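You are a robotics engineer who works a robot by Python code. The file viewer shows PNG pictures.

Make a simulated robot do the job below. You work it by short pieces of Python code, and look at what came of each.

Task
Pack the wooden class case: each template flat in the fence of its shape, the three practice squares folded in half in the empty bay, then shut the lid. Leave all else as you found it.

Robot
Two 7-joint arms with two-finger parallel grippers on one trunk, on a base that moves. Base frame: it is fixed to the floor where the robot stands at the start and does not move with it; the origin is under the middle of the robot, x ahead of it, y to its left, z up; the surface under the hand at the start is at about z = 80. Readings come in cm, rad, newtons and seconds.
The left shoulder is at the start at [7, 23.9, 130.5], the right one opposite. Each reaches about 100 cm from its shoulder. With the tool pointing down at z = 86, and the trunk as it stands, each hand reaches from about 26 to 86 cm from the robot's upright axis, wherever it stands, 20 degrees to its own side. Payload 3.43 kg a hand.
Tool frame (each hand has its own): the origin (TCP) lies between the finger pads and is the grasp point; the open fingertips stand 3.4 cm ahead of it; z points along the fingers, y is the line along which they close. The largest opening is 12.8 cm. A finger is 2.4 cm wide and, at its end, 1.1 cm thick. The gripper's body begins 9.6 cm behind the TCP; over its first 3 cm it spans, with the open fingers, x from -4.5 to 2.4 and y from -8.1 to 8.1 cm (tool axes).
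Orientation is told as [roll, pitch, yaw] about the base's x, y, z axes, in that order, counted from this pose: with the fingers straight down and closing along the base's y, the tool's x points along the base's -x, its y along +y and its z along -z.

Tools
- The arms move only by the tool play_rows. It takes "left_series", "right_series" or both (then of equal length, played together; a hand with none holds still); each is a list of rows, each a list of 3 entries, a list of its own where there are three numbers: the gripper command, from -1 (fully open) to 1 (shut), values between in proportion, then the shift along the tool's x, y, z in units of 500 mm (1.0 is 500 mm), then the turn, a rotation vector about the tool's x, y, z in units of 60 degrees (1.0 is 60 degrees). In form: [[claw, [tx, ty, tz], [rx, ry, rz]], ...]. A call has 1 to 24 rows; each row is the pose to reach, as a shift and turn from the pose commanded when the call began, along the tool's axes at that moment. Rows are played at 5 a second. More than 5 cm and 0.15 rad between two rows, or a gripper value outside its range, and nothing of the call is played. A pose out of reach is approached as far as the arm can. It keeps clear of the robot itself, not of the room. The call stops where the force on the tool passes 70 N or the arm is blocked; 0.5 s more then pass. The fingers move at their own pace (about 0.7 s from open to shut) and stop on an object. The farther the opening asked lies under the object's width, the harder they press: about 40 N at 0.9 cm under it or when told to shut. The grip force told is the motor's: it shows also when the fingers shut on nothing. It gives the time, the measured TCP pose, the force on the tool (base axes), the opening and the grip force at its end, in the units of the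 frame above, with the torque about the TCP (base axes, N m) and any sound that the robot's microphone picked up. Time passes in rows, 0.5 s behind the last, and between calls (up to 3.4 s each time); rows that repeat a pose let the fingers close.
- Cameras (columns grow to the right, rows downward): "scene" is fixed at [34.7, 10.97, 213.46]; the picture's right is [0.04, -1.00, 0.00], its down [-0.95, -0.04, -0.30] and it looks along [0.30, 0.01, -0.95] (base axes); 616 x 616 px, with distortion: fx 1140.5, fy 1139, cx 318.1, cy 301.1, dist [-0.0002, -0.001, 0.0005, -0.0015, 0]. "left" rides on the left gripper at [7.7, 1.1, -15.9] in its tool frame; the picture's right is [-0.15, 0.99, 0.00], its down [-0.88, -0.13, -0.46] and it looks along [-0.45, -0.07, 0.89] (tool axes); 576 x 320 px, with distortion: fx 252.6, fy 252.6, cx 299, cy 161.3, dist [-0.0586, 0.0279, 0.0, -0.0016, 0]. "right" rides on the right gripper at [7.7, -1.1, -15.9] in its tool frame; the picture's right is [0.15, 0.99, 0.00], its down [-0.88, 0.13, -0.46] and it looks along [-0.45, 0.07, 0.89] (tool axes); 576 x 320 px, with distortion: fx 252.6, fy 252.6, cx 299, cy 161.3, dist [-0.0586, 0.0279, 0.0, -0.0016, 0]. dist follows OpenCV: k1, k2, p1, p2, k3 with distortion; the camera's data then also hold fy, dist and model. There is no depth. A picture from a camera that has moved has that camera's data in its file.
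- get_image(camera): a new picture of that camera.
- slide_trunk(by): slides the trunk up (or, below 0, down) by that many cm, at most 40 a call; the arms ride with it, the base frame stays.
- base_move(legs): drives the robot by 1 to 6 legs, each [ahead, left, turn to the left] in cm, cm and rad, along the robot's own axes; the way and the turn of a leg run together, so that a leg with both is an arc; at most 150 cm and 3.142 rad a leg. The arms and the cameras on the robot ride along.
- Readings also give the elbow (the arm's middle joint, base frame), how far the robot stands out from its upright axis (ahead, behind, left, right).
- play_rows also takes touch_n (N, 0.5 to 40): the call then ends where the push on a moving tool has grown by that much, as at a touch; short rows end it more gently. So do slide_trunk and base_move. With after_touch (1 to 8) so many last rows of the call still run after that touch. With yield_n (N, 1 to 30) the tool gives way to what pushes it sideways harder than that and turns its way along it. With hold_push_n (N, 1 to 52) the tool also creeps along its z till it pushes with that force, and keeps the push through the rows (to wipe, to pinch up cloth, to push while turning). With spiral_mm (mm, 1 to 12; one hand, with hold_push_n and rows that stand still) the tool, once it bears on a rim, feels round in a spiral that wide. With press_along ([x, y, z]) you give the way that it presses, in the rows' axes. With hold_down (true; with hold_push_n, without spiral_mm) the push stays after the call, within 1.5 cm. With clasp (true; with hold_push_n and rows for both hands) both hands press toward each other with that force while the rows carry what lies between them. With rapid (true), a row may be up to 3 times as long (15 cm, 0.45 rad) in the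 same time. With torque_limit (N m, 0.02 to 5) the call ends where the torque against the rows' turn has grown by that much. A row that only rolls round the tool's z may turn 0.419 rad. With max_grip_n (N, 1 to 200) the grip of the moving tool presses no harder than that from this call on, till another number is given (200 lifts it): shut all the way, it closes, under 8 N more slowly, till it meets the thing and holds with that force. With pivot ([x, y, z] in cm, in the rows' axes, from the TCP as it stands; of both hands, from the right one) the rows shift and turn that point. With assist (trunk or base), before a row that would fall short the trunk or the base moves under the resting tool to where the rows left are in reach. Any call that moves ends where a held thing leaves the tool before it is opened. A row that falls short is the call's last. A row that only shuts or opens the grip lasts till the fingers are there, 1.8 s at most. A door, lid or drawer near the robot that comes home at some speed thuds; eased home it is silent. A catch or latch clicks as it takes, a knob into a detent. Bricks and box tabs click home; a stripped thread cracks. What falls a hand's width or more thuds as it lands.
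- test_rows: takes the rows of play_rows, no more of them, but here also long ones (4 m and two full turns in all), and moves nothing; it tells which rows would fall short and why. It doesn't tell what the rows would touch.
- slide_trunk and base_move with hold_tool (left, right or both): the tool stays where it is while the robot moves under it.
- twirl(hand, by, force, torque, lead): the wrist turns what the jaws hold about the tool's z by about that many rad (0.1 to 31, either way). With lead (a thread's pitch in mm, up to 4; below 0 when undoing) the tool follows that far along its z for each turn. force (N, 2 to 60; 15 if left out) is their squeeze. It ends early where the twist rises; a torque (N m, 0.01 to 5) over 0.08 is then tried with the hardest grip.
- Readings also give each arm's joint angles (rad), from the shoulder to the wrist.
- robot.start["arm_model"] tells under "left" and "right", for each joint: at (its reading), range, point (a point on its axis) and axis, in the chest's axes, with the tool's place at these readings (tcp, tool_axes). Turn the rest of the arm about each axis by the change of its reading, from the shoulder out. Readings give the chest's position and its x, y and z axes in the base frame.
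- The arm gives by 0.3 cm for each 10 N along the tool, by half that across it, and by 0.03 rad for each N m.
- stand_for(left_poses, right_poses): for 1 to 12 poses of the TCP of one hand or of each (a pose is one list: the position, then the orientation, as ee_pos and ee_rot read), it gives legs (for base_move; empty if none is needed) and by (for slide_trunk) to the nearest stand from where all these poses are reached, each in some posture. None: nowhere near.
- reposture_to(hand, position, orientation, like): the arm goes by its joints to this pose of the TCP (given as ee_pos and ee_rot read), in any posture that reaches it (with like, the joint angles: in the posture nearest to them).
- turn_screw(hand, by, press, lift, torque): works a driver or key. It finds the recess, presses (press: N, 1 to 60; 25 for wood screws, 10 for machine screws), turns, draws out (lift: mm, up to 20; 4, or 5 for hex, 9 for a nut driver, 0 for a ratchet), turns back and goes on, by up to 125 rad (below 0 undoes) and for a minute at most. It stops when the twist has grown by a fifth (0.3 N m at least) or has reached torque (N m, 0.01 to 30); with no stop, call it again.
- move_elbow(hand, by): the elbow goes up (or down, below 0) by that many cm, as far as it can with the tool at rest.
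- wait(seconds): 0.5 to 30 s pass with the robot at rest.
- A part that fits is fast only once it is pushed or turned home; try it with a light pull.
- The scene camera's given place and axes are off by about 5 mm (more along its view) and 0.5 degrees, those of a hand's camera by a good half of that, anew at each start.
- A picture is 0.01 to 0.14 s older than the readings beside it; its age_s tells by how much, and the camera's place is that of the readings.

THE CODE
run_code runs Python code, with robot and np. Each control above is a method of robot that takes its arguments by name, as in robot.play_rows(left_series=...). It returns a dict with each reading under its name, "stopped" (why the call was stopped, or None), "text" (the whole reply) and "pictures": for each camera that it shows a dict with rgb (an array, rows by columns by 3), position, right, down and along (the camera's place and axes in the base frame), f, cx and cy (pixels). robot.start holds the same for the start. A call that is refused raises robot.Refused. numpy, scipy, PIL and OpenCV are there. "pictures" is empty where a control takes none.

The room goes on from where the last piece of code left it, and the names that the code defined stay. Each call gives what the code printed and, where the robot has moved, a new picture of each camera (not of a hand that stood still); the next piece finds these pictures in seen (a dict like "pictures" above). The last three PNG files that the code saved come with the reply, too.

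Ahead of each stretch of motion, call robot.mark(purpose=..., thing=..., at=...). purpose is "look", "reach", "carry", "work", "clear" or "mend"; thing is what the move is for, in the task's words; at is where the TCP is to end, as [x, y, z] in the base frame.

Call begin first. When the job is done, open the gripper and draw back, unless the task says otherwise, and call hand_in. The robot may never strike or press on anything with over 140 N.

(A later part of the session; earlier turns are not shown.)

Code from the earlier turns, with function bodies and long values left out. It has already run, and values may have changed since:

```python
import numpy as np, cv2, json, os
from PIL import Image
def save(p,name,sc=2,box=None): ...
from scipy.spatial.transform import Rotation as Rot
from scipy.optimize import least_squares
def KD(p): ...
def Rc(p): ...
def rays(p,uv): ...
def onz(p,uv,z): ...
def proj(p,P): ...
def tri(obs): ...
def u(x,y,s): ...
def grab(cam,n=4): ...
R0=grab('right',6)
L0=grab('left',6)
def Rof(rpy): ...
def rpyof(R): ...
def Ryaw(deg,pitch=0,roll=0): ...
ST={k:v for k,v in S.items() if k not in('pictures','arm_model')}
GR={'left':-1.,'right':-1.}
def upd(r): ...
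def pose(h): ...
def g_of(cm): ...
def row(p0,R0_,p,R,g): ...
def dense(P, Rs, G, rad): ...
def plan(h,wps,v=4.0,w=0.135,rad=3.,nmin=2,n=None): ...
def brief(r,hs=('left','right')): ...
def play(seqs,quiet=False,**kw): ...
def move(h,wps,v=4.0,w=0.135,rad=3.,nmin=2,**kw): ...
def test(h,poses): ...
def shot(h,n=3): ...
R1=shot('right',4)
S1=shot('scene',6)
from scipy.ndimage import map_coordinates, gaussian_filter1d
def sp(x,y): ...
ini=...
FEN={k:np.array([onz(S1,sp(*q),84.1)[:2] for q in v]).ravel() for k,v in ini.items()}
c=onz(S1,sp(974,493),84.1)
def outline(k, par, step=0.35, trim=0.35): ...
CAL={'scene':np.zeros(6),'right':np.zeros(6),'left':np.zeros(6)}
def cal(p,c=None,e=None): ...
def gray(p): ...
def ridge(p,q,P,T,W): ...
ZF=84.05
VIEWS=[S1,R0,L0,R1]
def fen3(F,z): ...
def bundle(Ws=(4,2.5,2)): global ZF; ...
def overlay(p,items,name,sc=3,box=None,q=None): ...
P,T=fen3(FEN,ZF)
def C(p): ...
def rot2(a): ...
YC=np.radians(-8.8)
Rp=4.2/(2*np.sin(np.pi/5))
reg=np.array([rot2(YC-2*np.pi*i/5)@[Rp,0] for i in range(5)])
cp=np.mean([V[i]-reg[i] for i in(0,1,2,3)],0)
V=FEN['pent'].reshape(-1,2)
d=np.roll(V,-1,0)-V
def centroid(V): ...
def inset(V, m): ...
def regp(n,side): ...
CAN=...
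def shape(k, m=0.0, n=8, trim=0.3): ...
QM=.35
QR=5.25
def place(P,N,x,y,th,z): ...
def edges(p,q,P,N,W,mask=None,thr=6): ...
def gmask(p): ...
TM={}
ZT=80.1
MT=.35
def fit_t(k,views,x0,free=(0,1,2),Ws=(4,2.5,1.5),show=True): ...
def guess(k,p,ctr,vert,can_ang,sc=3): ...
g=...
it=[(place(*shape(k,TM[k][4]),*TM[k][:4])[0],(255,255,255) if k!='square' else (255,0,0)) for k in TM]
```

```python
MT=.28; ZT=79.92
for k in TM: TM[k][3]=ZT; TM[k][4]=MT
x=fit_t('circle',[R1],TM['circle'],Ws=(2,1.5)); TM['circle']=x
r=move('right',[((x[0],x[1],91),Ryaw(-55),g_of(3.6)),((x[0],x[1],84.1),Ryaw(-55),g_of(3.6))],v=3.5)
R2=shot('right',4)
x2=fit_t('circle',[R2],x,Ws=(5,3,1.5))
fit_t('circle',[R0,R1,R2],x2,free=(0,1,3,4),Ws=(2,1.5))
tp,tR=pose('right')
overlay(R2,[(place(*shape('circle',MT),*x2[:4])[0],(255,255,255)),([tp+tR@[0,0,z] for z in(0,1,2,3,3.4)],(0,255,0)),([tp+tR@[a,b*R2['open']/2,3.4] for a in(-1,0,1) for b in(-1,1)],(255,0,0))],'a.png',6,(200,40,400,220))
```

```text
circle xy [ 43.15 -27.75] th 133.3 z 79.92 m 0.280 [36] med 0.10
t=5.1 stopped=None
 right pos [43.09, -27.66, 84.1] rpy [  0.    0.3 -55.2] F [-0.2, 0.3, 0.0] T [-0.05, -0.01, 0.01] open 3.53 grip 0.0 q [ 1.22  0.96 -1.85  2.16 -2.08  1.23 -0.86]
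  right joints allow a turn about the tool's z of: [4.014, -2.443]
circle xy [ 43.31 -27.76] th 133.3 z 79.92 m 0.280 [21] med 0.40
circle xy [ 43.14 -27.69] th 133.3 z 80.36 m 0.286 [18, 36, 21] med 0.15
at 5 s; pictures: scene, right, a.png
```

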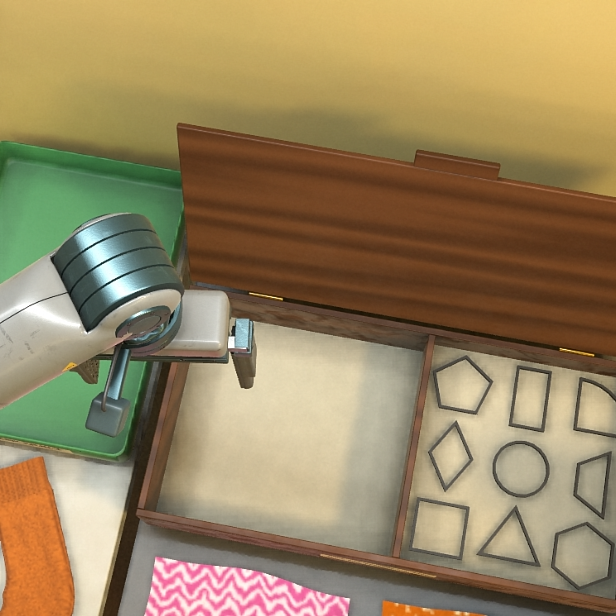

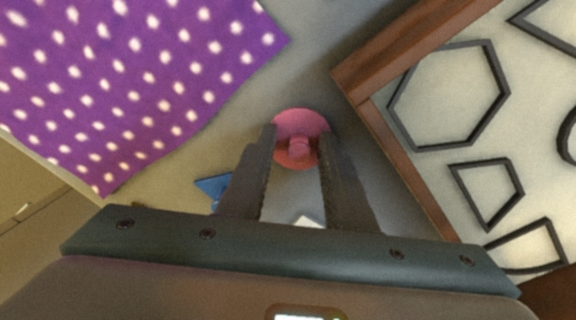

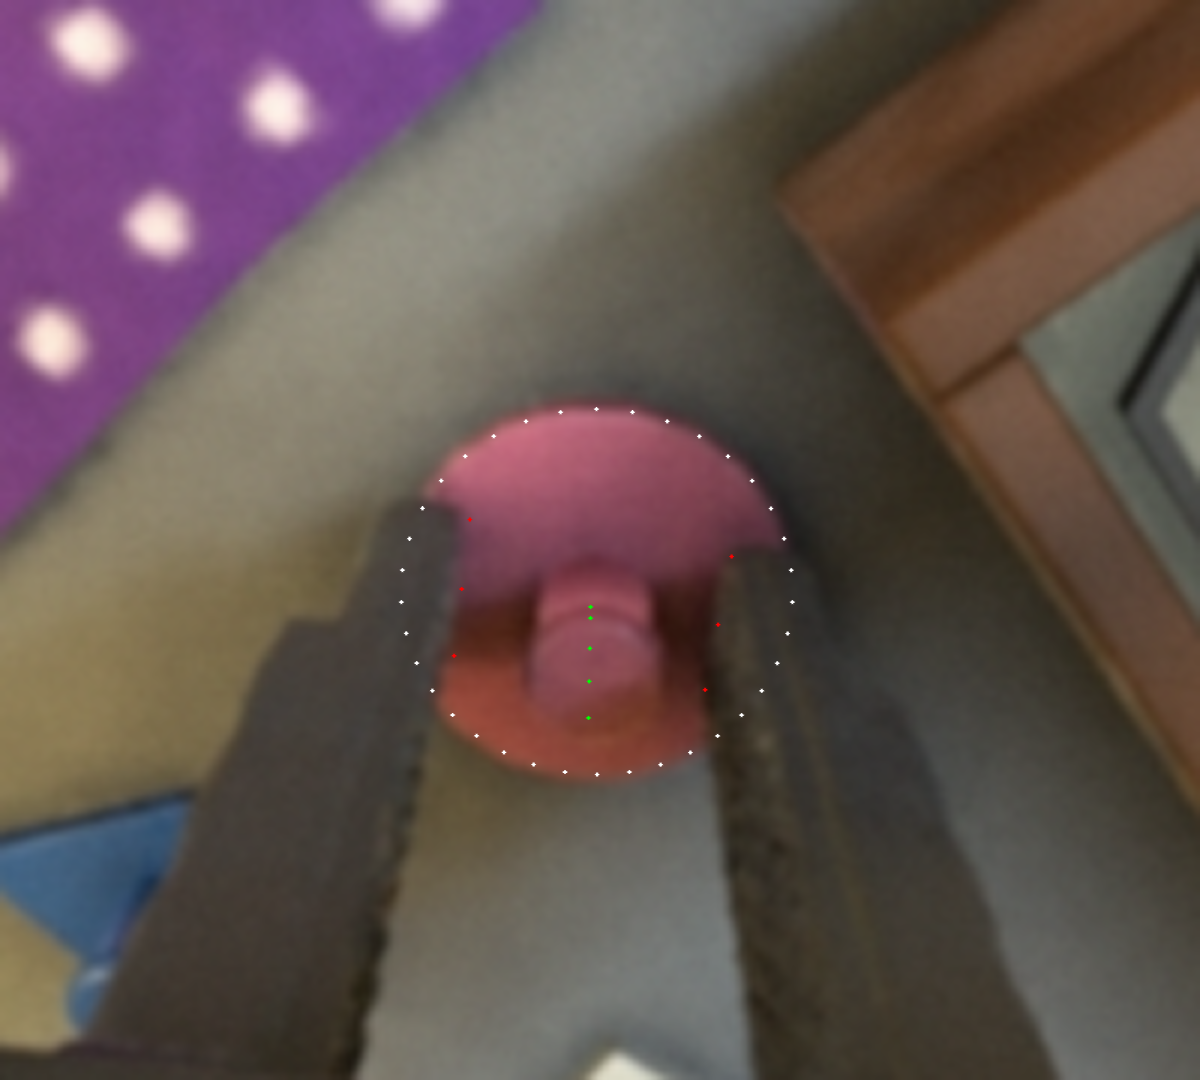

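```python
# rigid fence poses
FP={}
for k in CAN:
    V=FEN[k].reshape(-1,2); best=None
    for sh in range(len(V)):
        W_=np.roll(V,sh,0); A=CAN[k]-CAN[k].mean(0); B=W_-W_.mean(0)
        th=np.arctan2((A[:,0]*B[:,1]-A[:,1]*B[:,0]).sum(),(A*B).sum()); e=np.abs(A@rot2(th).T-B).max()
        c=W_.mean(0)-rot2(th)@CAN[k].mean(0); sc_=e+.3*abs(th-YC)
        if best is None or sc_<best[0]: best=(sc_,c,th,e)
    FP[k]=np.array([*best[1],best[2]]); print(k,best[1],np.degrees(best[2]),best[3])
FP['circle']=np.array([*FEN['circle'][:2],YC])
FP['quart']=np.array([*(FEN['quart'][:2]+rot2(YC)@(np.array([1,-1])*(4*QR/(3*np.pi)+QM))),YC])
TV={}  # template -> views in which it lay untouched
TH=.4
def bundle2(Ws=(2.5,2),verbose=True,perr=.05):
    global ZF,ZT,MT
    keys=list(FP); cams=['scene','right','left']; hv=[i for i,p in enumerate(VIEWS) if p['cam']!='scene']; tk=list(TV)
    def unpack(x):
        i=0;F={};Tm={}
        for k in keys: F[k]=x[i:i+3]; i+=3
        for k in tk: Tm[k]=x[i:i+3]; i+=3
        z=x[i:i+3]; i+=3; Cc={}
        for c in cams: Cc[c]=x[i:i+6]; i+=6
        E={}
        for j in hv: E[j]=x[i:i+6]; i+=6
        return F,Tm,z,Cc,E
    x=np.concatenate([FP[k] for k in keys]+[TM[k][:3] for k in tk]+[[ZF,ZT,MT]]+[CAL[c] for c in cams]+[VIEWS[j].get('err',np.zeros(6)) for j in hv])
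    sh={k:shape(k,0) for k in keys}; masks=[gmask(p) for p in VIEWS]
    def fpts(F,z):
        a=[place(*sh[k],*F[k],z) for k in keys]; return np.vstack([b[0] for b in a]),np.vstack([b[1] for b in a])
    def tpts(Tm,z):
        if not tk: return np.zeros((0,3)),np.zeros((0,3))
        a=[place(*shape(k,z[2]),*Tm[k],z[1]) for k in tk]; return np.vstack([b[0] for b in a]),np.vstack([b[1] for b in a])
    own=np.concatenate([[k]*len(sh[k][0]) for k in tk]) if tk else []
    fown=np.concatenate([[k]*len(sh[k][0]) for k in keys])
    for W in Ws:
        F,Tm,z,Cc,E=unpack(x); P,N=fpts(F,z[0]); PT,NT=tpts(Tm,z); obs=[];obt=[]
        for j,p in enumerate(VIEWS):
            q=cal(p,Cc[p['cam']],E.get(j)); o=ridge(p,q,P,np.cross(N,[0,0,1.]),W)
            ok=np.array([not masks[j][int(round(a[2])),int(round(a[1]))] and fown[int(a[0])] not in p.get('filled',()) for a in o],bool); 
            if p is L0: ok&=~np.isin(fown[o[:,0].astype(int)],['pent','rhomb','square'])
            obs.append(o[ok])
            o=edges(p,q,PT,NT,W,masks[j]) if p['cam']=='right' and tk else np.zeros((0,5))
            ok=np.array([any(p is v for v in TV[own[int(a[0])]]) and (NT[int(a[0])]@(q['position']-PT[int(a[0])]))<.1*np.linalg.norm(q['position']-PT[int(a[0])]) for a in o],bool)
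            obt.append(o[ok])
        def res(x,det=False):
            F,Tm,z,Cc,E=unpack(x); P,N=fpts(F,z[0]); PT,NT=tpts(Tm,z); rs=[]
            for j,p in enumerate(VIEWS):
                q=cal(p,Cc[p['cam']],E.get(j))
                for o,PP in((obs[j],P),(obt[j],PT)):
                    if len(o): rs.append(((proj(q,PP[o[:,0].astype(int)])-o[:,1:3])*o[:,3:5]).sum(1))
            if det: return rs
            pr=[Cc['scene']/np.array([.4,.4,.8,.007,.007,.007])]+[Cc[c]/np.array([.2,.2,.3,.004,.004,.004]) for c in cams[1:]]+[E[j]/np.array([perr]*3+[.0008,.0008,.0008]) for j in hv]
            pr+=[np.array([(F[k][2]-YC)/.01 for k in keys]),np.array([(Tm[k][2]-TM[k][2])/.2 for k in tk])]
            rr=np.concatenate(rs)/.4; rr=np.sign(rr)*np.sqrt(np.log1p(rr**2))
            return np.concatenate([rr]+pr)
        s=least_squares(res,x,x_scale='jac',max_nfev=15); x=s.x
    print([(len(r),round(float(np.median(np.abs(r))),2)) for r in res(x,True)])
    F,Tm,z,Cc,E=unpack(x); FP.update(F); ZF,ZT,MT=z; CAL.update(Cc)
    for k in TM: TM[k][3]=ZT; TM[k][4]=MT
    for k in tk: TM[k][:3]=Tm[k]
    for j in hv: VIEWS[j]['err']=E[j]
    print('ZF,ZT,MT',z)
    for c in cams: print(c,Cc[c][:3],np.degrees(Cc[c][3:]))
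    if verbose:
        for j in hv: print(j,E[j][:3],np.degrees(E[j][3:]))
        for k in keys: print(k,FP[k][:2],round(np.degrees(FP[k][2]),2))
VIEWS.append(R2)
TV={'circle':[R0,R1,R2],'square':[R0,R1],'quart':[R0,R1],'hex':[R0,R1],'pent':[R0,R1]}
import time; t0=time.time(); bundle2((3,2)); print(time.time()-t0, TM['circle'])
overlay(R2,[(place(*shape('circle',MT),*TM['circle'][:4])[0],(255,255,255))]+[(place(*shape(k,0),*FP[k],ZF)[0],(255,0,0)) for k in FP],'a.png',4,(200,0,576,290))
```

```text
pent [65.78 -4.75] -9.743872665633676 0.26832904657379686
hex [ 46.84 -18.15] -9.028886200834028 0.041160578752279076
tri [ 48.06 -10.18] -8.713650877310206 0.008412154614305667
square [49.26 -2.19] -8.771064101459816 0.005780128079219349
rect [ 64.54 -12.68] -8.771025399980598 0.012215230818983347
rhomb [57.5  -3.44] -8.560467348642284 0.003725074369138659
trap [ 55.06 -19.56] -8.632599334662688 0.007948643751257478
[(238, 0.13), (244, 0.06), (128, 0.09), (177, 0.05), (214, 0.08), (69, 0.08), (18, 0.13), (10, 0.12)]
ZF,ZT,MT [84.21 80.05  0.28]
scene [ 0.23  0.06 -0.68] [-0.09 -0.01  0.12]
right [ 0.33 -0.17  0.01] [ 0.11 -0.26  0.  ]
left [-0.12  0.03 -0.07] [-0.08  0.04 -0.07]
1 [-0.01  0.    0.03] [ 0.  0. -0.]
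2 [-0.   -0.01  0.  ] [ 0. -0.  0.]
3 [ 0.05 -0.02 -0.03] [-0.02  0.    0.  ]
4 [-0.03  0.03 -0.01] [ 0.01  0.01 -0.01]
pent [65.77 -4.71] -8.65
hex [ 46.85 -18.17] -8.87
tri [ 48.07 -10.19] -8.7
square [49.28 -2.22] -8.82
rect [ 64.56 -12.71] -8.8
rhomb [57.53 -3.46] -8.54
trap [ 55.08 -19.58] -8.73
circle [ 56.31 -11.45] -8.8
quart [ 63.33 -20.7 ] -8.78
3.185300827026367 [ 43.16 -27.75   2.33  80.05   0.28]
at 5 s; pictures: a.png
```

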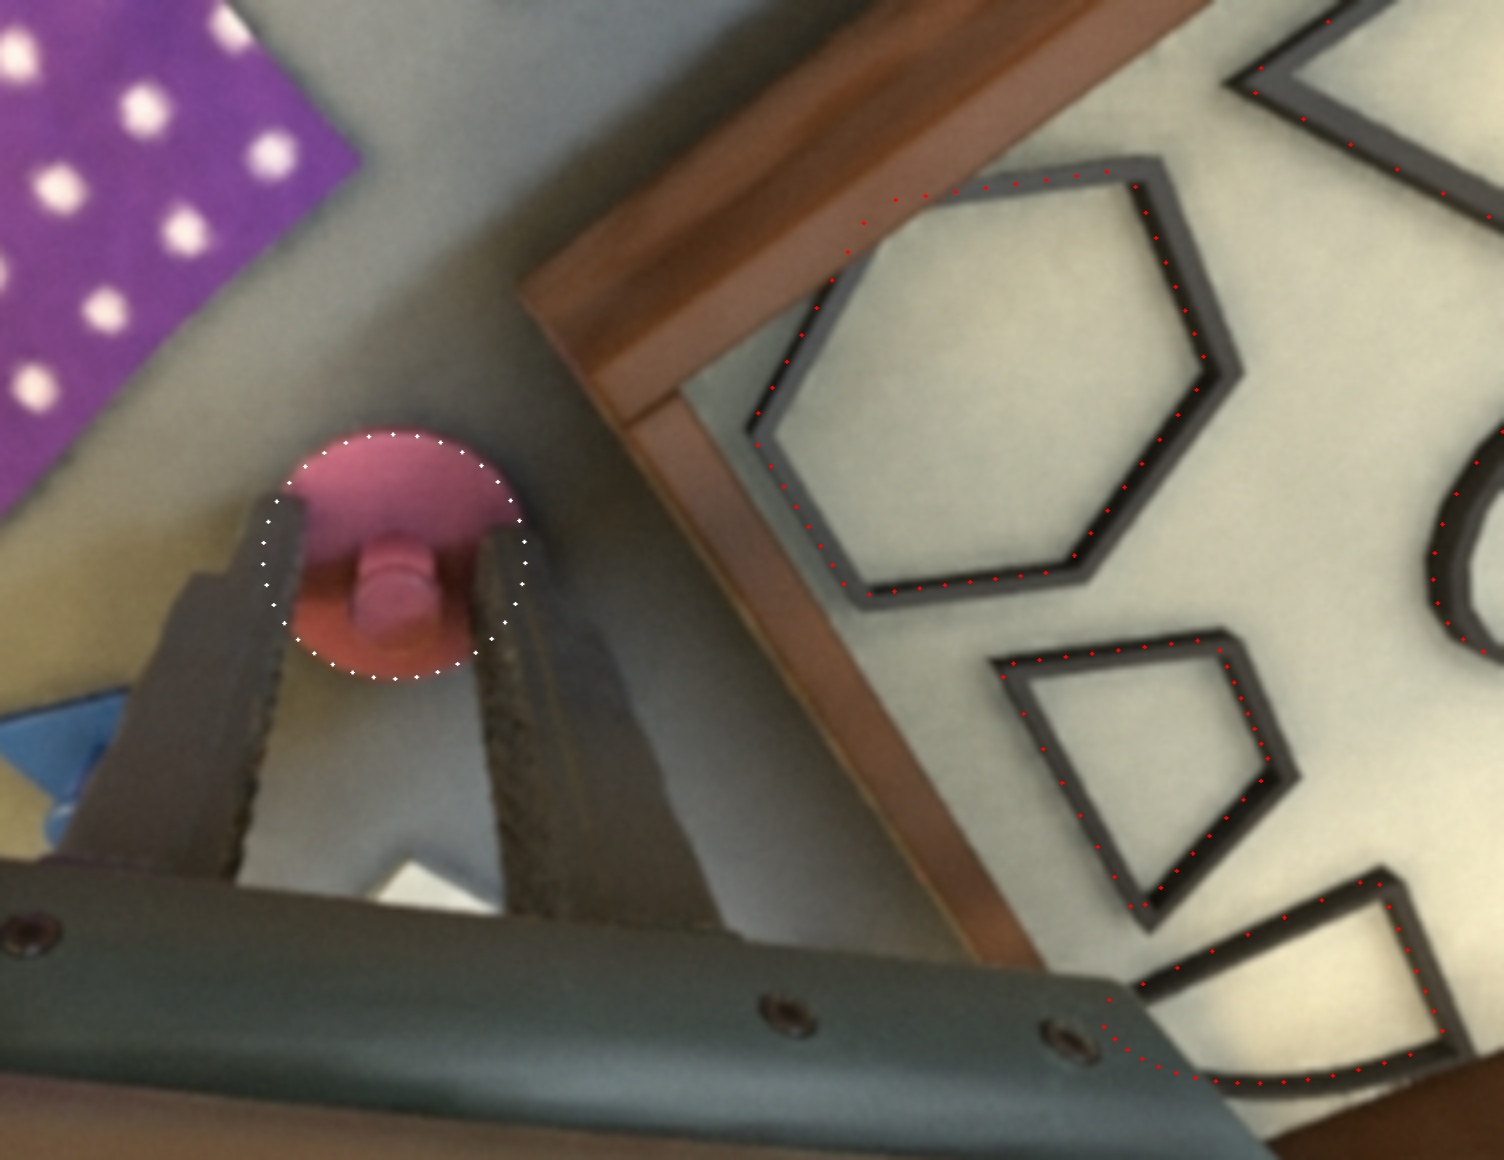

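```python
FW,FH=.25,.35
def ridge(p,q,P,T,W,wid=None):
    g=gray(p); uv=proj(q,P); t=proj(q,P+.05*T)-uv; t/=np.linalg.norm(t,axis=1,keepdims=True); n=np.c_[-t[:,1],t[:,0]]
    Nn=np.cross(T,[0,0,1.]); aw=np.abs(((proj(q,P+.1*Nn)-uv)*n).sum(1))*10; ah=np.abs(((proj(q,P+[0,0,.1])-uv)*n).sum(1))*10
    out=[]; H,Wd=g.shape
    for i in range(len(P)):
        if not(0<uv[i,0]<Wd and 0<uv[i,1]<H) or (P[i]-q['position'])@q['along']<5: continue
        hw=max(1.2,(FW*aw[i]+FH*ah[i])/2); s=np.arange(-W-hw-3.5,W+hw+3.51,.25)
        xy=uv[i]+s[:,None]*n[i]
        if xy.min()<0 or xy[:,0].max()>Wd-1 or xy[:,1].max()>H-1: continue
        pr=np.mean([map_coordinates(g,[xy[:,1]+d*t[i,1],xy[:,0]+d*t[i,0]],order=1) for d in(-.7,0,.7)],0)
        d1=gaussian_filter1d(pr,2.5,order=1,mode='nearest')*4
        cs=s[np.abs(s)<=W]; sc_=np.minimum(np.interp(cs+hw,s,d1),-np.interp(cs-hw,s,d1)); j=np.argmax(sc_)
        if sc_[j]<5 or j==0 or j==len(cs)-1: continue
        es=[]
        for sg in(-1,1):
            m=np.abs(s-(cs[j]+sg*hw))<=1.3; dd=sg*d1; k=np.argmax(np.where(m,dd,-1e9))
            if not(m[k-1] and m[k+1]): break
            es.append(s[k]+.25*.5*(dd[k-1]-dd[k+1])/(dd[k-1]-2*dd[k]+dd[k+1]))
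        if len(es)<2: continue
        l,r_=np.interp([es[0]-2.5,es[1]+2.5],s,pr); mid=np.interp(np.mean(es),s,pr)
        if abs(l-r_)>.4*(max(l,r_)-mid): continue
        out.append((i,*(uv[i]+np.mean(es)*n[i]),*n[i]))
        if wid is not None: wid.append((aw[i],ah[i],es[1]-es[0]))
    return np.array(out).reshape(-1,5)
def allf(z=None):
    a=[place(*shape(k,0),*FP[k],ZF if z is None else z) for k in FP]; return np.vstack([b[0] for b in a]),np.vstack([b[1] for b in a])
for it in range(2):
    P,N=allf(); wid=[]; o=ridge(R2,C(R2),P,np.cross(N,[0,0,1.]),4,wid); wid=np.array(wid)
    s=least_squares(lambda x:wid[:,:2]@x-wid[:,2],[FW,FH],loss='cauchy',f_scale=.3); FW,FH=s.x; print(len(o),s.x,np.median(np.abs(s.fun)))
bundle2((3,2,1.5)); print(TM['circle'])
```

```text
49 [0.32 0.43] 0.07093602444194413
72 [0.32 0.43] 0.11736396830519613
[(216, 0.05), (190, 0.07), (127, 0.09), (138, 0.05), (211, 0.07), (70, 0.07), (60, 0.05), (10, 0.14)]
ZF,ZT,MT [84.37 80.1   0.28]
scene [ 0.21  0.08 -0.38] [-0.09  0.01  0.19]
right [ 0.29 -0.18 -0.01] [ 0.05 -0.18  0.03]
left [-0.09  0.05 -0.08] [-0.1  -0.02 -0.08]
1 [-0.01 -0.    0.09] [-0.    0.01 -0.01]
2 [ 0.   -0.01  0.  ] [-0. -0.  0.]
3 [ 0.05  0.01 -0.01] [-0.01 -0.01  0.01]
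4 [-0.04 -0.01 -0.08] [-0.    0.02 -0.  ]
pent [65.8  -4.68] -8.68
hex [ 46.86 -18.14] -8.75
tri [ 48.1  -10.16] -8.73
square [49.32 -2.16] -8.69
rect [ 64.57 -12.67] -8.72
rhomb [57.56 -3.43] -8.7
trap [ 55.09 -19.55] -8.71
circle [ 56.33 -11.41] -8.8
quart [ 63.34 -20.66] -8.71
[ 43.19 -27.71   2.33  80.1    0.28]
at 5 s; pictures: none, as the robot has not moved
```

```python
YC=np.radians(-8.72)
def grip(h,g,n=1,**kw):
    r=upd(robot.play_rows(**{h+'_series':[[g,[0,0,0],[0,0,0]]]*n},**kw)); GR[h]=g; brief(r,(h,)); return r
r=grip('right',1.,max_grip_n=25)
R3=shot('right',4)
x3=fit_t('circle',[R3],TM['circle'],Ws=(4,2,1.5))
overlay(R3,[(place(*shape('circle',MT),*x3[:4])[0],(255,255,255))],'a.png',6,(220,70,380,200))
print(r['text'])
```

```text
t=6.8 stopped=None
 right pos [43.07, -27.66, 84.14] rpy [  0.    0.4 -55.2] F [0.2, 0.6, 1.9] T [-0.06, 0.0, 0.0] open 1.6 grip 21.0 q [ 1.22  0.96 -1.85  2.16 -2.07  1.23 -0.86]
  left_mean force: [0.12, -0.1, -0.18]
  right_mean force: [-0.21, 0.34, 0.81]
  right joints allow a turn about the tool's z of: [4.014, -2.443]
circle xy [ 43.07 -27.78] th 133.6 z 80.10 m 0.280 [21] med 0.31
t: 6.8
left_ee_pos: [59.15, 25.01, 117.03]
left_ee_rot: [0.0, 0.002, 0.002]
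left_wrist_force: [-0.1, -0.2, -0.1]
left_mean force: [0.12, -0.1, -0.18]
left_ft_torque: [0.04, -0.02, 0.0]
left_opening: 12.81
left_finger_force: 0.1
left_joint angles: [1.635, 0.782, -1.379, 1.817, -1.468, 1.789, -2.091]
left_elbow: [39.5, 51.9, 133.2]
right_ee_pos: [43.07, -27.66, 84.14]
right_ee_rot: [0.0, 0.007, -0.964]
right_wrist_force: [0.2, 0.6, 1.9]
right_mean force: [-0.21, 0.34, 0.81]
right_ft_torque: [-0.06, 0.0, 0.0]
right_opening: 1.6
right_finger_force: 21.0
right_joint angles: [1.222, 0.963, -1.847, 2.164, -2.072, 1.234, -0.864]
right_elbow: [32.09, -57.3, 120.4]
right joints allow a turn about the tool's z of: [4.014, -2.443]
trunk travel left (down, up): [-78.5, 15.5]
robot x, y, heading: [-0.12, -0.05, -0.001]
stands out: [64.0, 30.0, 60.0, 65.0]
chest position: [0.48, -0.03, 130.46]
chest axes: [[1.0, -0.0001, -0.0037], [0.0001, 1.0, 0.0001], [0.0037, -0.0001, 1.0]]
at 7 s; pictures: scene, right, a.png
```

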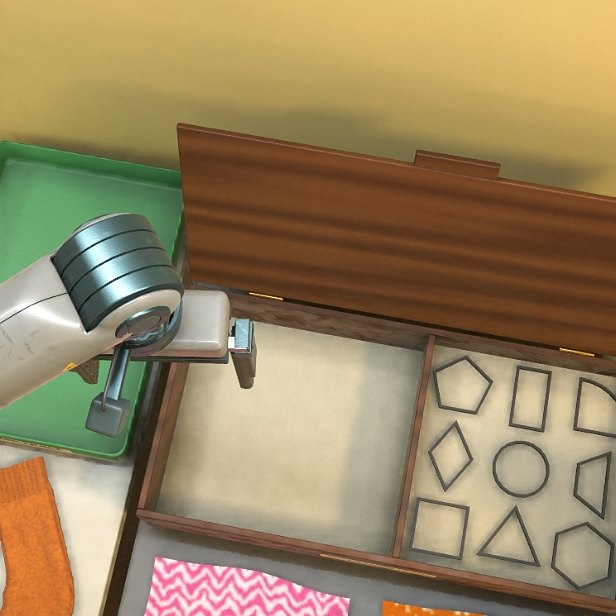

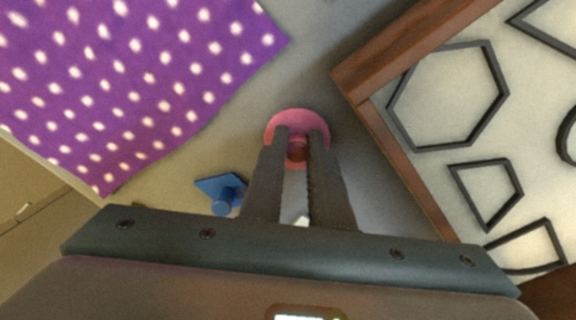

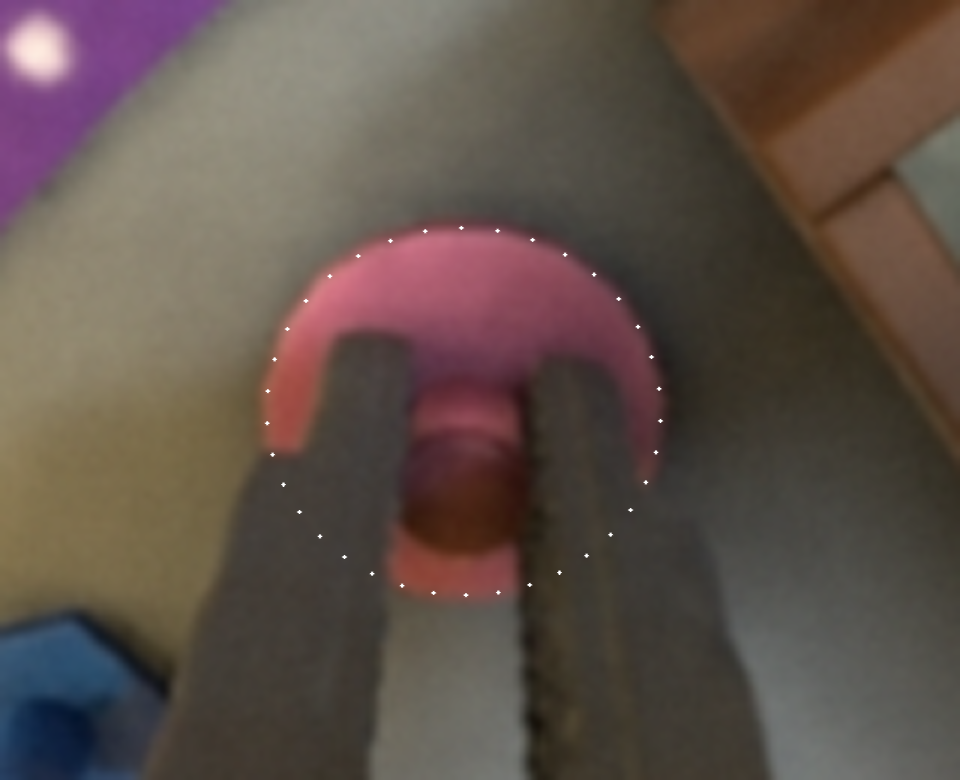

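```python
def T4(p,R): T=np.eye(4); T[:3,:3]=R; T[:3,3]=p; return T
def Tt(x,y,th,z): return T4([x,y,z],Rot.from_euler('z',th).as_matrix())
def truepose(p):
    e=p.get('err',np.zeros(6)); return T4(p['tp']+e[:3],Rot.from_rotvec(e[3:]).as_matrix()@p['tR'])
def inhand(p,x): return np.linalg.inv(truepose(p))@Tt(x[0],x[1],x[2],x[3])
SYM={'pent':5,'hex':6,'tri':3,'square':4,'rect':2,'rhomb':2,'trap':1,'quart':1,'circle':360}
def tool_for(k,H,ztop,yaw_pref):
    best=None
    for i in range(SYM[k]):
        th=FP[k][2]+2*np.pi*i/SYM[k]; T=Tt(FP[k][0],FP[k][1],th,ztop)@np.linalg.inv(H)
        y=np.degrees(rpyof(T[:3,:3])[2]); d=abs((y-yaw_pref+180)%360-180)
        if best is None or d<best[0]: best=(d,T,th,y)
    return best[1:]
FILLED=[]
def heldpts(p,k,H,m=None):
    P,N=shape(k,MT if m is None else m); T=truepose(p)@H
    return np.c_[P,np.zeros(len(P))]@T[:3,:3].T+T[:3,3]
def localize(p,held=None,Ws=(3,2,1.5)):
    e=np.zeros(6); p['err']=e; m=gmask(p); p['filled']=tuple(FILLED)
    if held:
        cv2.fillConvexPoly(m,cv2.convexHull(np.round(proj(C(p),heldpts(p,held[0],held[1],-.15))).astype(np.int32)),1)
    p['mask']=m
    ks=[k for k in FP if k not in FILLED]; a=[place(*shape(k,0),*FP[k],ZF) for k in ks]; P=np.vstack([b[0] for b in a]); N=np.vstack([b[1] for b in a])
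    for W in Ws:
        o=ridge(p,cal(p,None,e),P,np.cross(N,[0,0,1.]),W); o=o[[not m[int(round(a[2])),int(round(a[1]))] for a in o]] if len(o) else o
        def res(e):
            rr=((proj(cal(p,None,e),P[o[:,0].astype(int)])-o[:,1:3])*o[:,3:5]).sum(1)/.3
            return np.r_[np.sign(rr)*np.sqrt(np.log1p(rr**2)),e/np.array([.08,.08,.08,.001,.001,.001])]
        if len(o)<5: break
        s=least_squares(res,e,x_scale=[1,1,1,.01,.01,.01]); e=s.x
    p['err']=e; print('localize',len(o),e[:3],np.degrees(e[3:]),'med %.2f'%(.3*np.median(np.abs(s.fun[:-6]))) if len(o)>=5 else '')
    return e
def xof(T): return np.array([T[0,3],T[1,3],np.arctan2(T[1,0],T[0,0]),T[2,3],MT])
def wrap(a): return (a+np.pi)%(2*np.pi)-np.pi
def check(k,H,th,name='a.png'):
    p=shot('right',4); localize(p,(k,H)); x=xof(truepose(p)@H); xf=fit_t(k,[p],x,Ws=(1.5,1.2))
    print('by grip: off',x[:2]-FP[k][:2],'%.1f deg'%np.degrees(wrap(x[2]-th)),'z %.2f'%x[3],'| by picture:',xf[:2]-FP[k][:2],'%.1f deg'%np.degrees(wrap(xf[2]-th)))
    overlay(p,[(heldpts(p,k,H),(255,255,255) if k!='square' else (0,0,255)),(allf()[0],(255,0,0))],name,6,(200,50,400,210))
    return p,x,xf
R3['err']=R2['err'].copy(); x3=fit_t('circle',[R3],x3,Ws=(2,1.5))
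H=inhand(R3,x3); print(H[:3,3])
T,th,y=tool_for('circle',H,85.6,-20); print(T[:3,3],y)
robot.mark(purpose='carry',thing='circle template',at=[float(v) for v in T[:3,3]-[0,0,1]])
p0,R_=pose('right')
r=move('right',[((p0[0],p0[1],96),R_),((T[0,3],T[1,3],96),T[:3,:3]),(T[:3,3],T[:3,:3])],rad=4)
R4,x,xf=check('circle',H,th)
```

```text
circle xy [ 43.02 -27.77] th 133.6 z 80.10 m 0.280 [21] med 0.26
[-0.11 -0.07  3.96]
[ 56.28 -11.32  89.56] -19.667034608946913
t=9.5 stopped=None
 right pos [56.3, -11.24, 89.49] rpy [  0.    0.3 -19.6] F [0.4, 0.6, 0.2] T [-0.1, 0.07, 0.01] open 1.6 grip 21.4 q [ 1.38  0.51 -1.77  1.79 -1.81  1.32 -1.47]
  right joints allow a turn about the tool's z of: [4.712, -1.571]
localize 116 [ 0.01  0.02 -0.03] [0.02 0.03 0.  ] med 0.07
circle xy [ 56.35 -11.36] th 169.3 z 85.49 m 0.280 [8] med 0.20
by grip: off [0.04 0.09] 0.1 deg z 85.49 | by picture: [0.02 0.05] 0.1 deg
at 10 s; pictures: scene, right, a.png
```

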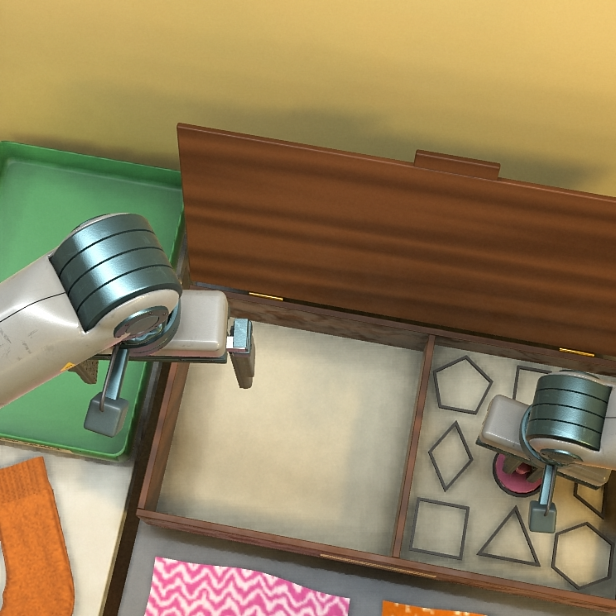

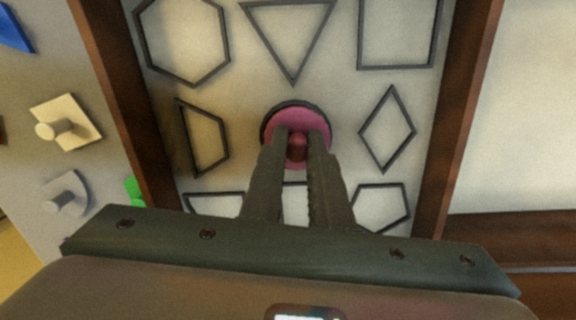

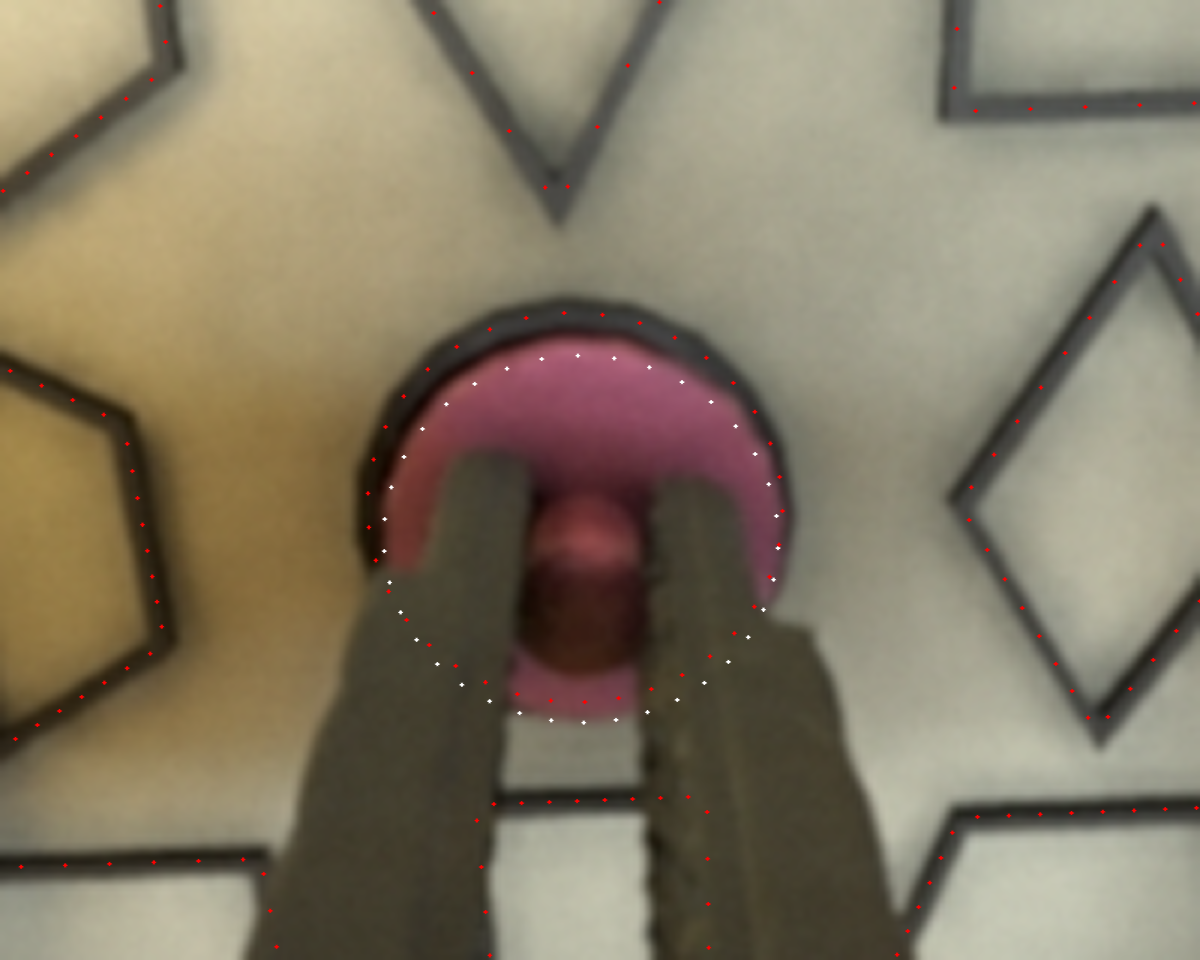

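```python
def camT(p): return T4(np.array(p['position']),Rc(p))
def rel(p,tp,tR):
    X=np.linalg.inv(T4(tp,tR))@camT(p); return X
for nm,p in dict(R0=R0,R1=R1,R2=R2,R3=R3,R4=R4).items():
    X=rel(p,p['tp'],p['tR']); print(nm,X[:3,3],np.degrees(Rot.from_matrix(X[:3,:3]).as_rotvec()),p['position'])
print(r['pictures'].keys())
for p in list(r['pictures'].values())+[seen['right']]:
    X=rel(p,*pose('right')); print(X[:3,3],np.degrees(Rot.from_matrix(X[:3,:3]).as_rotvec()),p['position'],p['age_s'])
X=rel(L0,L0['tp'],L0['tR']); print('L',X[:3,3],np.degrees(Rot.from_matrix(X[:3,:3]).as_rotvec()))
for i in range(4):
    p=robot.get_image(camera='right')['pictures']['right']; print(p['position'],np.round(p['along'],4).tolist(),p['age_s'])
```

```text
R0 [  7.83  -1.21 -15.84] [-22.32 -19.3   79.87] [ 48.37 -21.29 136.07]
R1 [  7.74  -1.28 -15.84] [-22.35 -19.24  79.9 ] [ 38.36 -22.25 118.9 ]
R2 [  7.68  -1.3  -15.85] [-22.35 -19.28  79.89] [ 37.68 -22.16  99.99]
R3 [  7.72  -1.27 -15.84] [-22.35 -19.32  79.82] [ 37.69 -22.13 100.03]
R4 [  7.83  -1.23 -15.84] [-22.32 -19.33  79.93] [ 48.59  -9.8  105.37]
dict_keys([])
[  7.83  -1.23 -15.84] [-22.32 -19.33  79.93] [ 48.59  -9.8  105.37] 0.033
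L [  7.67   1.36 -15.87] [-20.07 -23.3   96.39]
[ 48.59  -9.8  105.37] [0.4431, -0.0877, -0.8921] 0.033
[ 48.59  -9.8  105.37] [0.4431, -0.0877, -0.8921] 0.033
[ 48.59  -9.8  105.37] [0.4431, -0.0877, -0.8921] 0.033
[ 48.59  -9.8  105.37] [0.4431, -0.0877, -0.8921] 0.033
at 10 s; pictures: none, as the robot has not moved
```

```python
XN={'right':np.array([7.7,-1.1,-15.9]),'left':np.array([7.7,1.1,-15.9])}
XR={'right':Rot.from_matrix([p['tR'].T@Rc(p) for p in(R0,R1,R2,R3,R4)]).mean().as_matrix(),'left':L0['tR'].T@Rc(L0)}
BO={'right':np.mean([p['position']-p['tp']-p['tR']@XN['right'] for p in(R0,R1,R2,R3,R4)],0),'left':L0['position']-L0['tp']-L0['tR']@XN['left']}
print(BO,[p['position']-p['tp']-p['tR']@XN['right'] for p in(R0,R1,R2,R3,R4)])
def fixp(p):
    h=p['cam']; p['pos_told']=np.array(p['position']); p['tp_told']=p['tp']; p['position']=p['pos_told']-BO[h]
    p['tR']=Rc(p)@XR[h].T; p['tp']=p['position']-p['tR']@XN[h]
for p in(R0,R1,R2,R3,R4,L0): fixp(p)
ALL=[R0,R1,R2,R3,R4]
def shot(h,n=3):
    p=grab(h,n); p['cam']=h
    if h!='scene':
        p['tp'],p['tR']=pose(h); p['open']=ST[h+'_opening']; fixp(p); ALL.append(p)
    return p
_gm=gmask
def gmask(p): return p['mask'].copy() if 'mask' in p else _gm(p)
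VIEWS.append(R4)
for k in FP: FP[k][:2]-=BO['right'][:2]
for k in TM: TM[k][:2]-=BO['right'][:2]
bundle2((4,2.5,1.5))
localize(R3); x3=fit_t('circle',[R3],TM['circle'],Ws=(4,2,1.5)); H=inhand(R3,x3); print(H[:3,3])
x=xof(truepose(R4)@H); print(x[:2]-FP['circle'][:2],x[3])
overlay(R4,[(heldpts(R4,'circle',H),(255,255,255)),(allf()[0],(255,0,0))],'a.png',6,(200,50,400,210))
```

```text
{'right': array([-0.15, -0.09, -0.06]), 'left': array([ 0.03,  0.26, -0.03])} [array([-0.13, -0.11, -0.06]), array([-0.17, -0.07, -0.06]), array([-0.16, -0.13, -0.05]), array([-0.15, -0.08, -0.06]), array([-0.16, -0.08, -0.06])]
[(217, 0.06), (190, 0.06), (127, 0.09), (138, 0.05), (210, 0.08), (69, 0.08), (60, 0.05), (10, 0.13), (116, 0.06)]
ZF,ZT,MT [84.38 80.12  0.28]
scene [ 0.21  0.12 -0.36] [-0.02 -0.02  0.17]
right [ 0.26 -0.19  0.05] [ 0.07 -0.17  0.03]
left [ 0.14  0.12 -0.09] [-0.15  0.08 -0.07]
1 [-0.02 -0.01  0.09] [-0.    0.01 -0.01]
2 [0.01 0.01 0.01] [-0. -0.  0.]
3 [ 0.05  0.01 -0.  ] [-0.02 -0.02  0.  ]
4 [-0.03 -0.01 -0.07] [-0.    0.02 -0.01]
5 [-0.01  0.01 -0.02] [0.01 0.   0.01]
pent [65.94 -4.62] -8.62
hex [ 47.01 -18.08] -8.69
tri [ 48.24 -10.1 ] -8.72
square [49.45 -2.1 ] -8.66
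rect [ 64.71 -12.61] -8.7
rhomb [57.7  -3.37] -8.67
trap [ 55.23 -19.49] -8.7
circle [ 56.47 -11.36] -8.72
quart [ 63.48 -20.6 ] -8.66
localize 57 [-0.04 -0.01 -0.06] [ 0.    0.03 -0.02] med 0.03
circle xy [ 43.16 -27.71] th 133.7 z 80.12 m 0.280 [22] med 0.20
[-0.13  0.07  3.96]
[-0.05  0.15] 85.50918708920068
at 10 s; pictures: a.png
```

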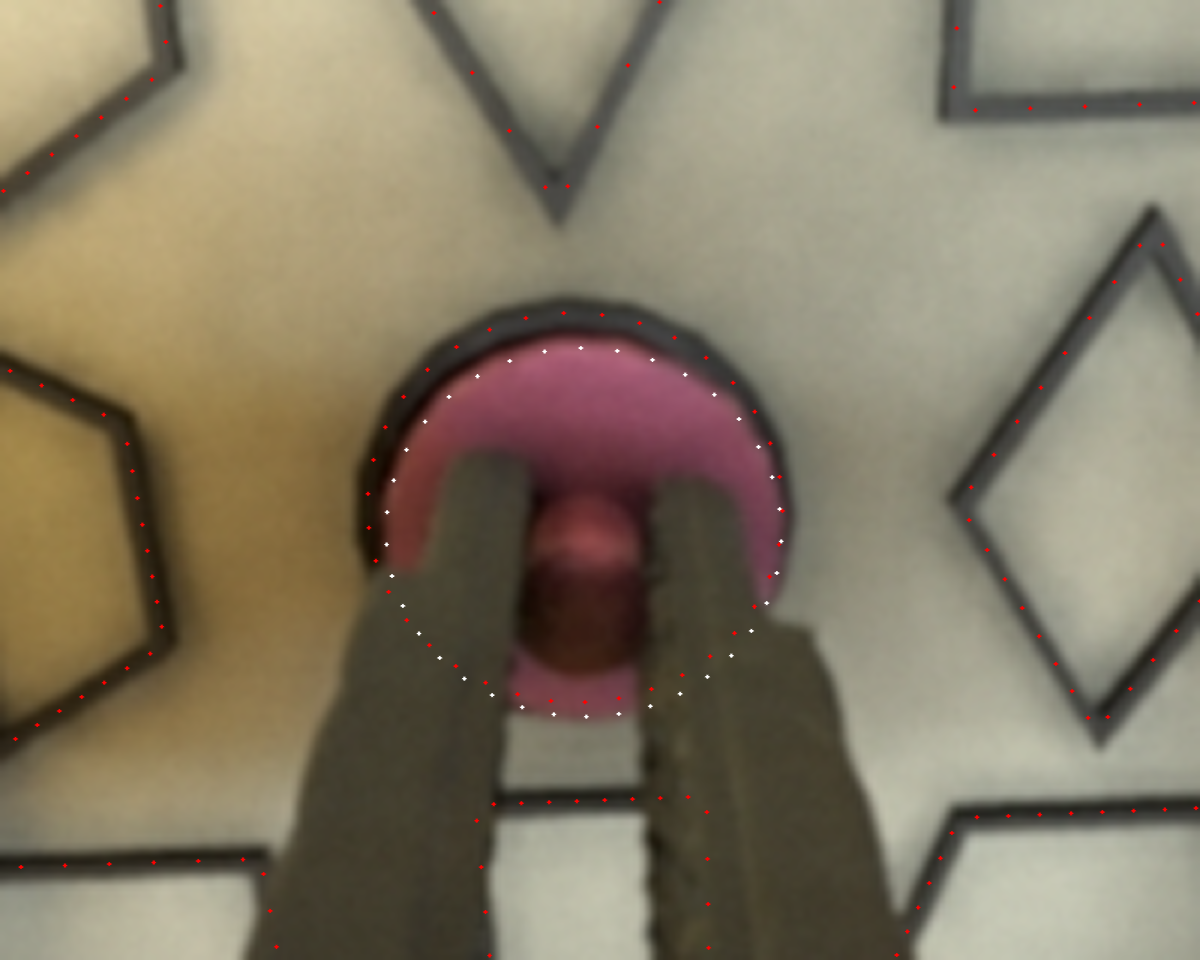

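```python
def lower(d,dth=0.,depth=1.4,step=.2,touch=4.,h='right'):
    p0,R_=pose(h); Rn=Rot.from_euler('z',dth).as_matrix()@R_; n=int(round(depth/step))
    sq=[(p0+[d[0],d[1],-(i+1)*depth/n],Rn,GR[h]) for i in range(n)]
    return play({h:sq},touch_n=touch)
r=lower(FP['circle'][:2]-x[:2])
R5,x,xf=check('circle',H,th)
print(r['text'].split('\n')[0:3])
```

```text
t=11.4 stopped=stopped in row 7 (right hand): the force on the tool changed by as much as was asked; the commanded pose now lies on the row's line, as far along as the tool got
 right pos [56.41, -11.42, 88.75] rpy [  0.    0.3 -19.6] F [-0.7, 1.1, 0.7] T [-0.1, -0.01, 0.03] open 1.6 grip 21.6 q [ 1.36  0.51 -1.77  1.78 -1.82  1.31 -1.48]
  right joints allow a turn about the tool's z of: [4.887, -1.571]
  stopped in row 7 (right hand): the force on the tool changed by as much as was asked; the commanded pose now lies on the row's line, as far along as the tool got
localize 112 [-0.01  0.02 -0.04] [0.01 0.02 0.01] med 0.06
Traceback (most recent call last):
  File "code16", line 7, in <module>
    R5,x,xf=check('circle',H,th)
            ~~~~~^^^^^^^^^^^^^^^
  File "code13", line 37, in check
    p=shot('right',4); localize(p,(k,H)); x=xof(truepose(p)@H); xf=fit_t(k,[p],x,Ws=(1.5,1.2))
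                                                                   ~~~~~^^^^^^^^^^^^^^^^^^^^^^
  File "code8", line 85, in fit_t
    s=least_squares(res,x[free],loss='cauchy',f_scale=.4); x[free]=s.x
  File "code8", line 84, in res
    return np.concatenate([((proj(C(p),P[o[:,0].astype(int)])-o[:,1:3])*o[:,3:5]).sum(1) for p,o in zip(views,obs) if len(o)])
           ~~~~~~~~~~~~~~^^^^^^^^^^^^^^^^^^^^^^^^^^^^^^^^^^^^^^^^^^^^^^^^^^^^^^^^^^^^^^^^^^^^^^^^^^^^^^^^^^^^^^^^^^^^^^^^^^^^^
ValueError: need at least one array to concatenate
at 11 s; pictures: scene, right
```

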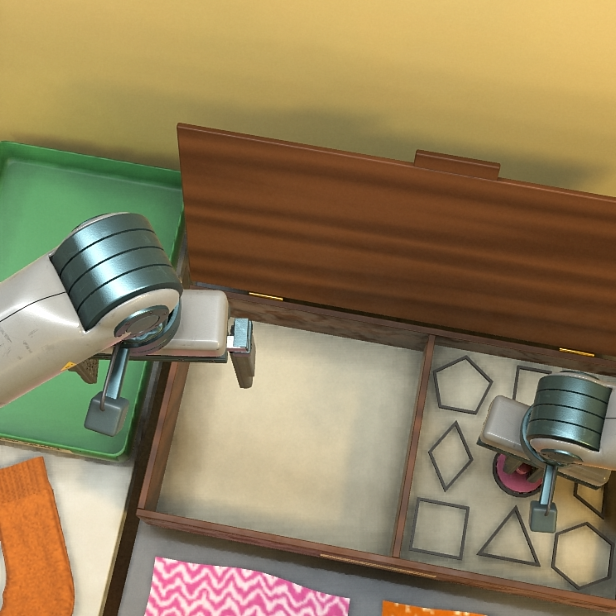

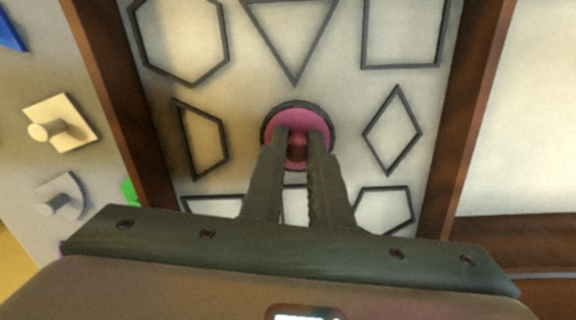

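```python
def fit_t(k,views,x0,free=(0,1,2),Ws=(4,2.5,1.5),show=True):
    x=np.array(list(x0)+[ZT,MT] if len(x0)==3 else x0,float); free=[f for f in free if not(k=='circle' and f==2)]
    ms=[_gm(p) for p in views]; x00=x.copy()
    for W in Ws:
        P,N=place(*shape(k,x[4]),*x[:4]); obs=[edges(p,C(p),P,N,W,m) for p,m in zip(views,ms)]
        if sum(len(o) for o in obs)<3: print('too few edges'); return x
        def res(y):
            xx=x.copy(); xx[free]=y; P,N=place(*shape(k,xx[4]),*xx[:4])
            return np.concatenate([((proj(C(p),P[o[:,0].astype(int)])-o[:,1:3])*o[:,3:5]).sum(1) for p,o in zip(views,obs) if len(o)]+[.1*(y-x00[free])])
        s=least_squares(res,x[free],loss='cauchy',f_scale=.4); x[free]=s.x
    if show: print(k,'xy',x[:2],'th %.1f z %.2f m %.3f'%(np.degrees(x[2]),x[3],x[4]),[len(o) for o in obs],'med %.2f'%np.median(np.abs(s.fun)))
    return x
R5,x,xf=check('circle',H,th)
save(R5,'b.png',10,(245,85,350,190))
S2=shot('scene',4); save(S2,'c.png',12,(480,430,565,510))
```

```text
localize 112 [-0.01  0.02 -0.04] [0.   0.02 0.02] med 0.06
circle xy [ 56.52 -11.39] th 169.3 z 84.75 m 0.280 [22] med 0.23
by grip: off [ 0.06 -0.02] 0.1 deg z 84.75 | by picture: [ 0.05 -0.03] 0.1 deg
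at 11 s; pictures: a.png, b.png, c.png
```

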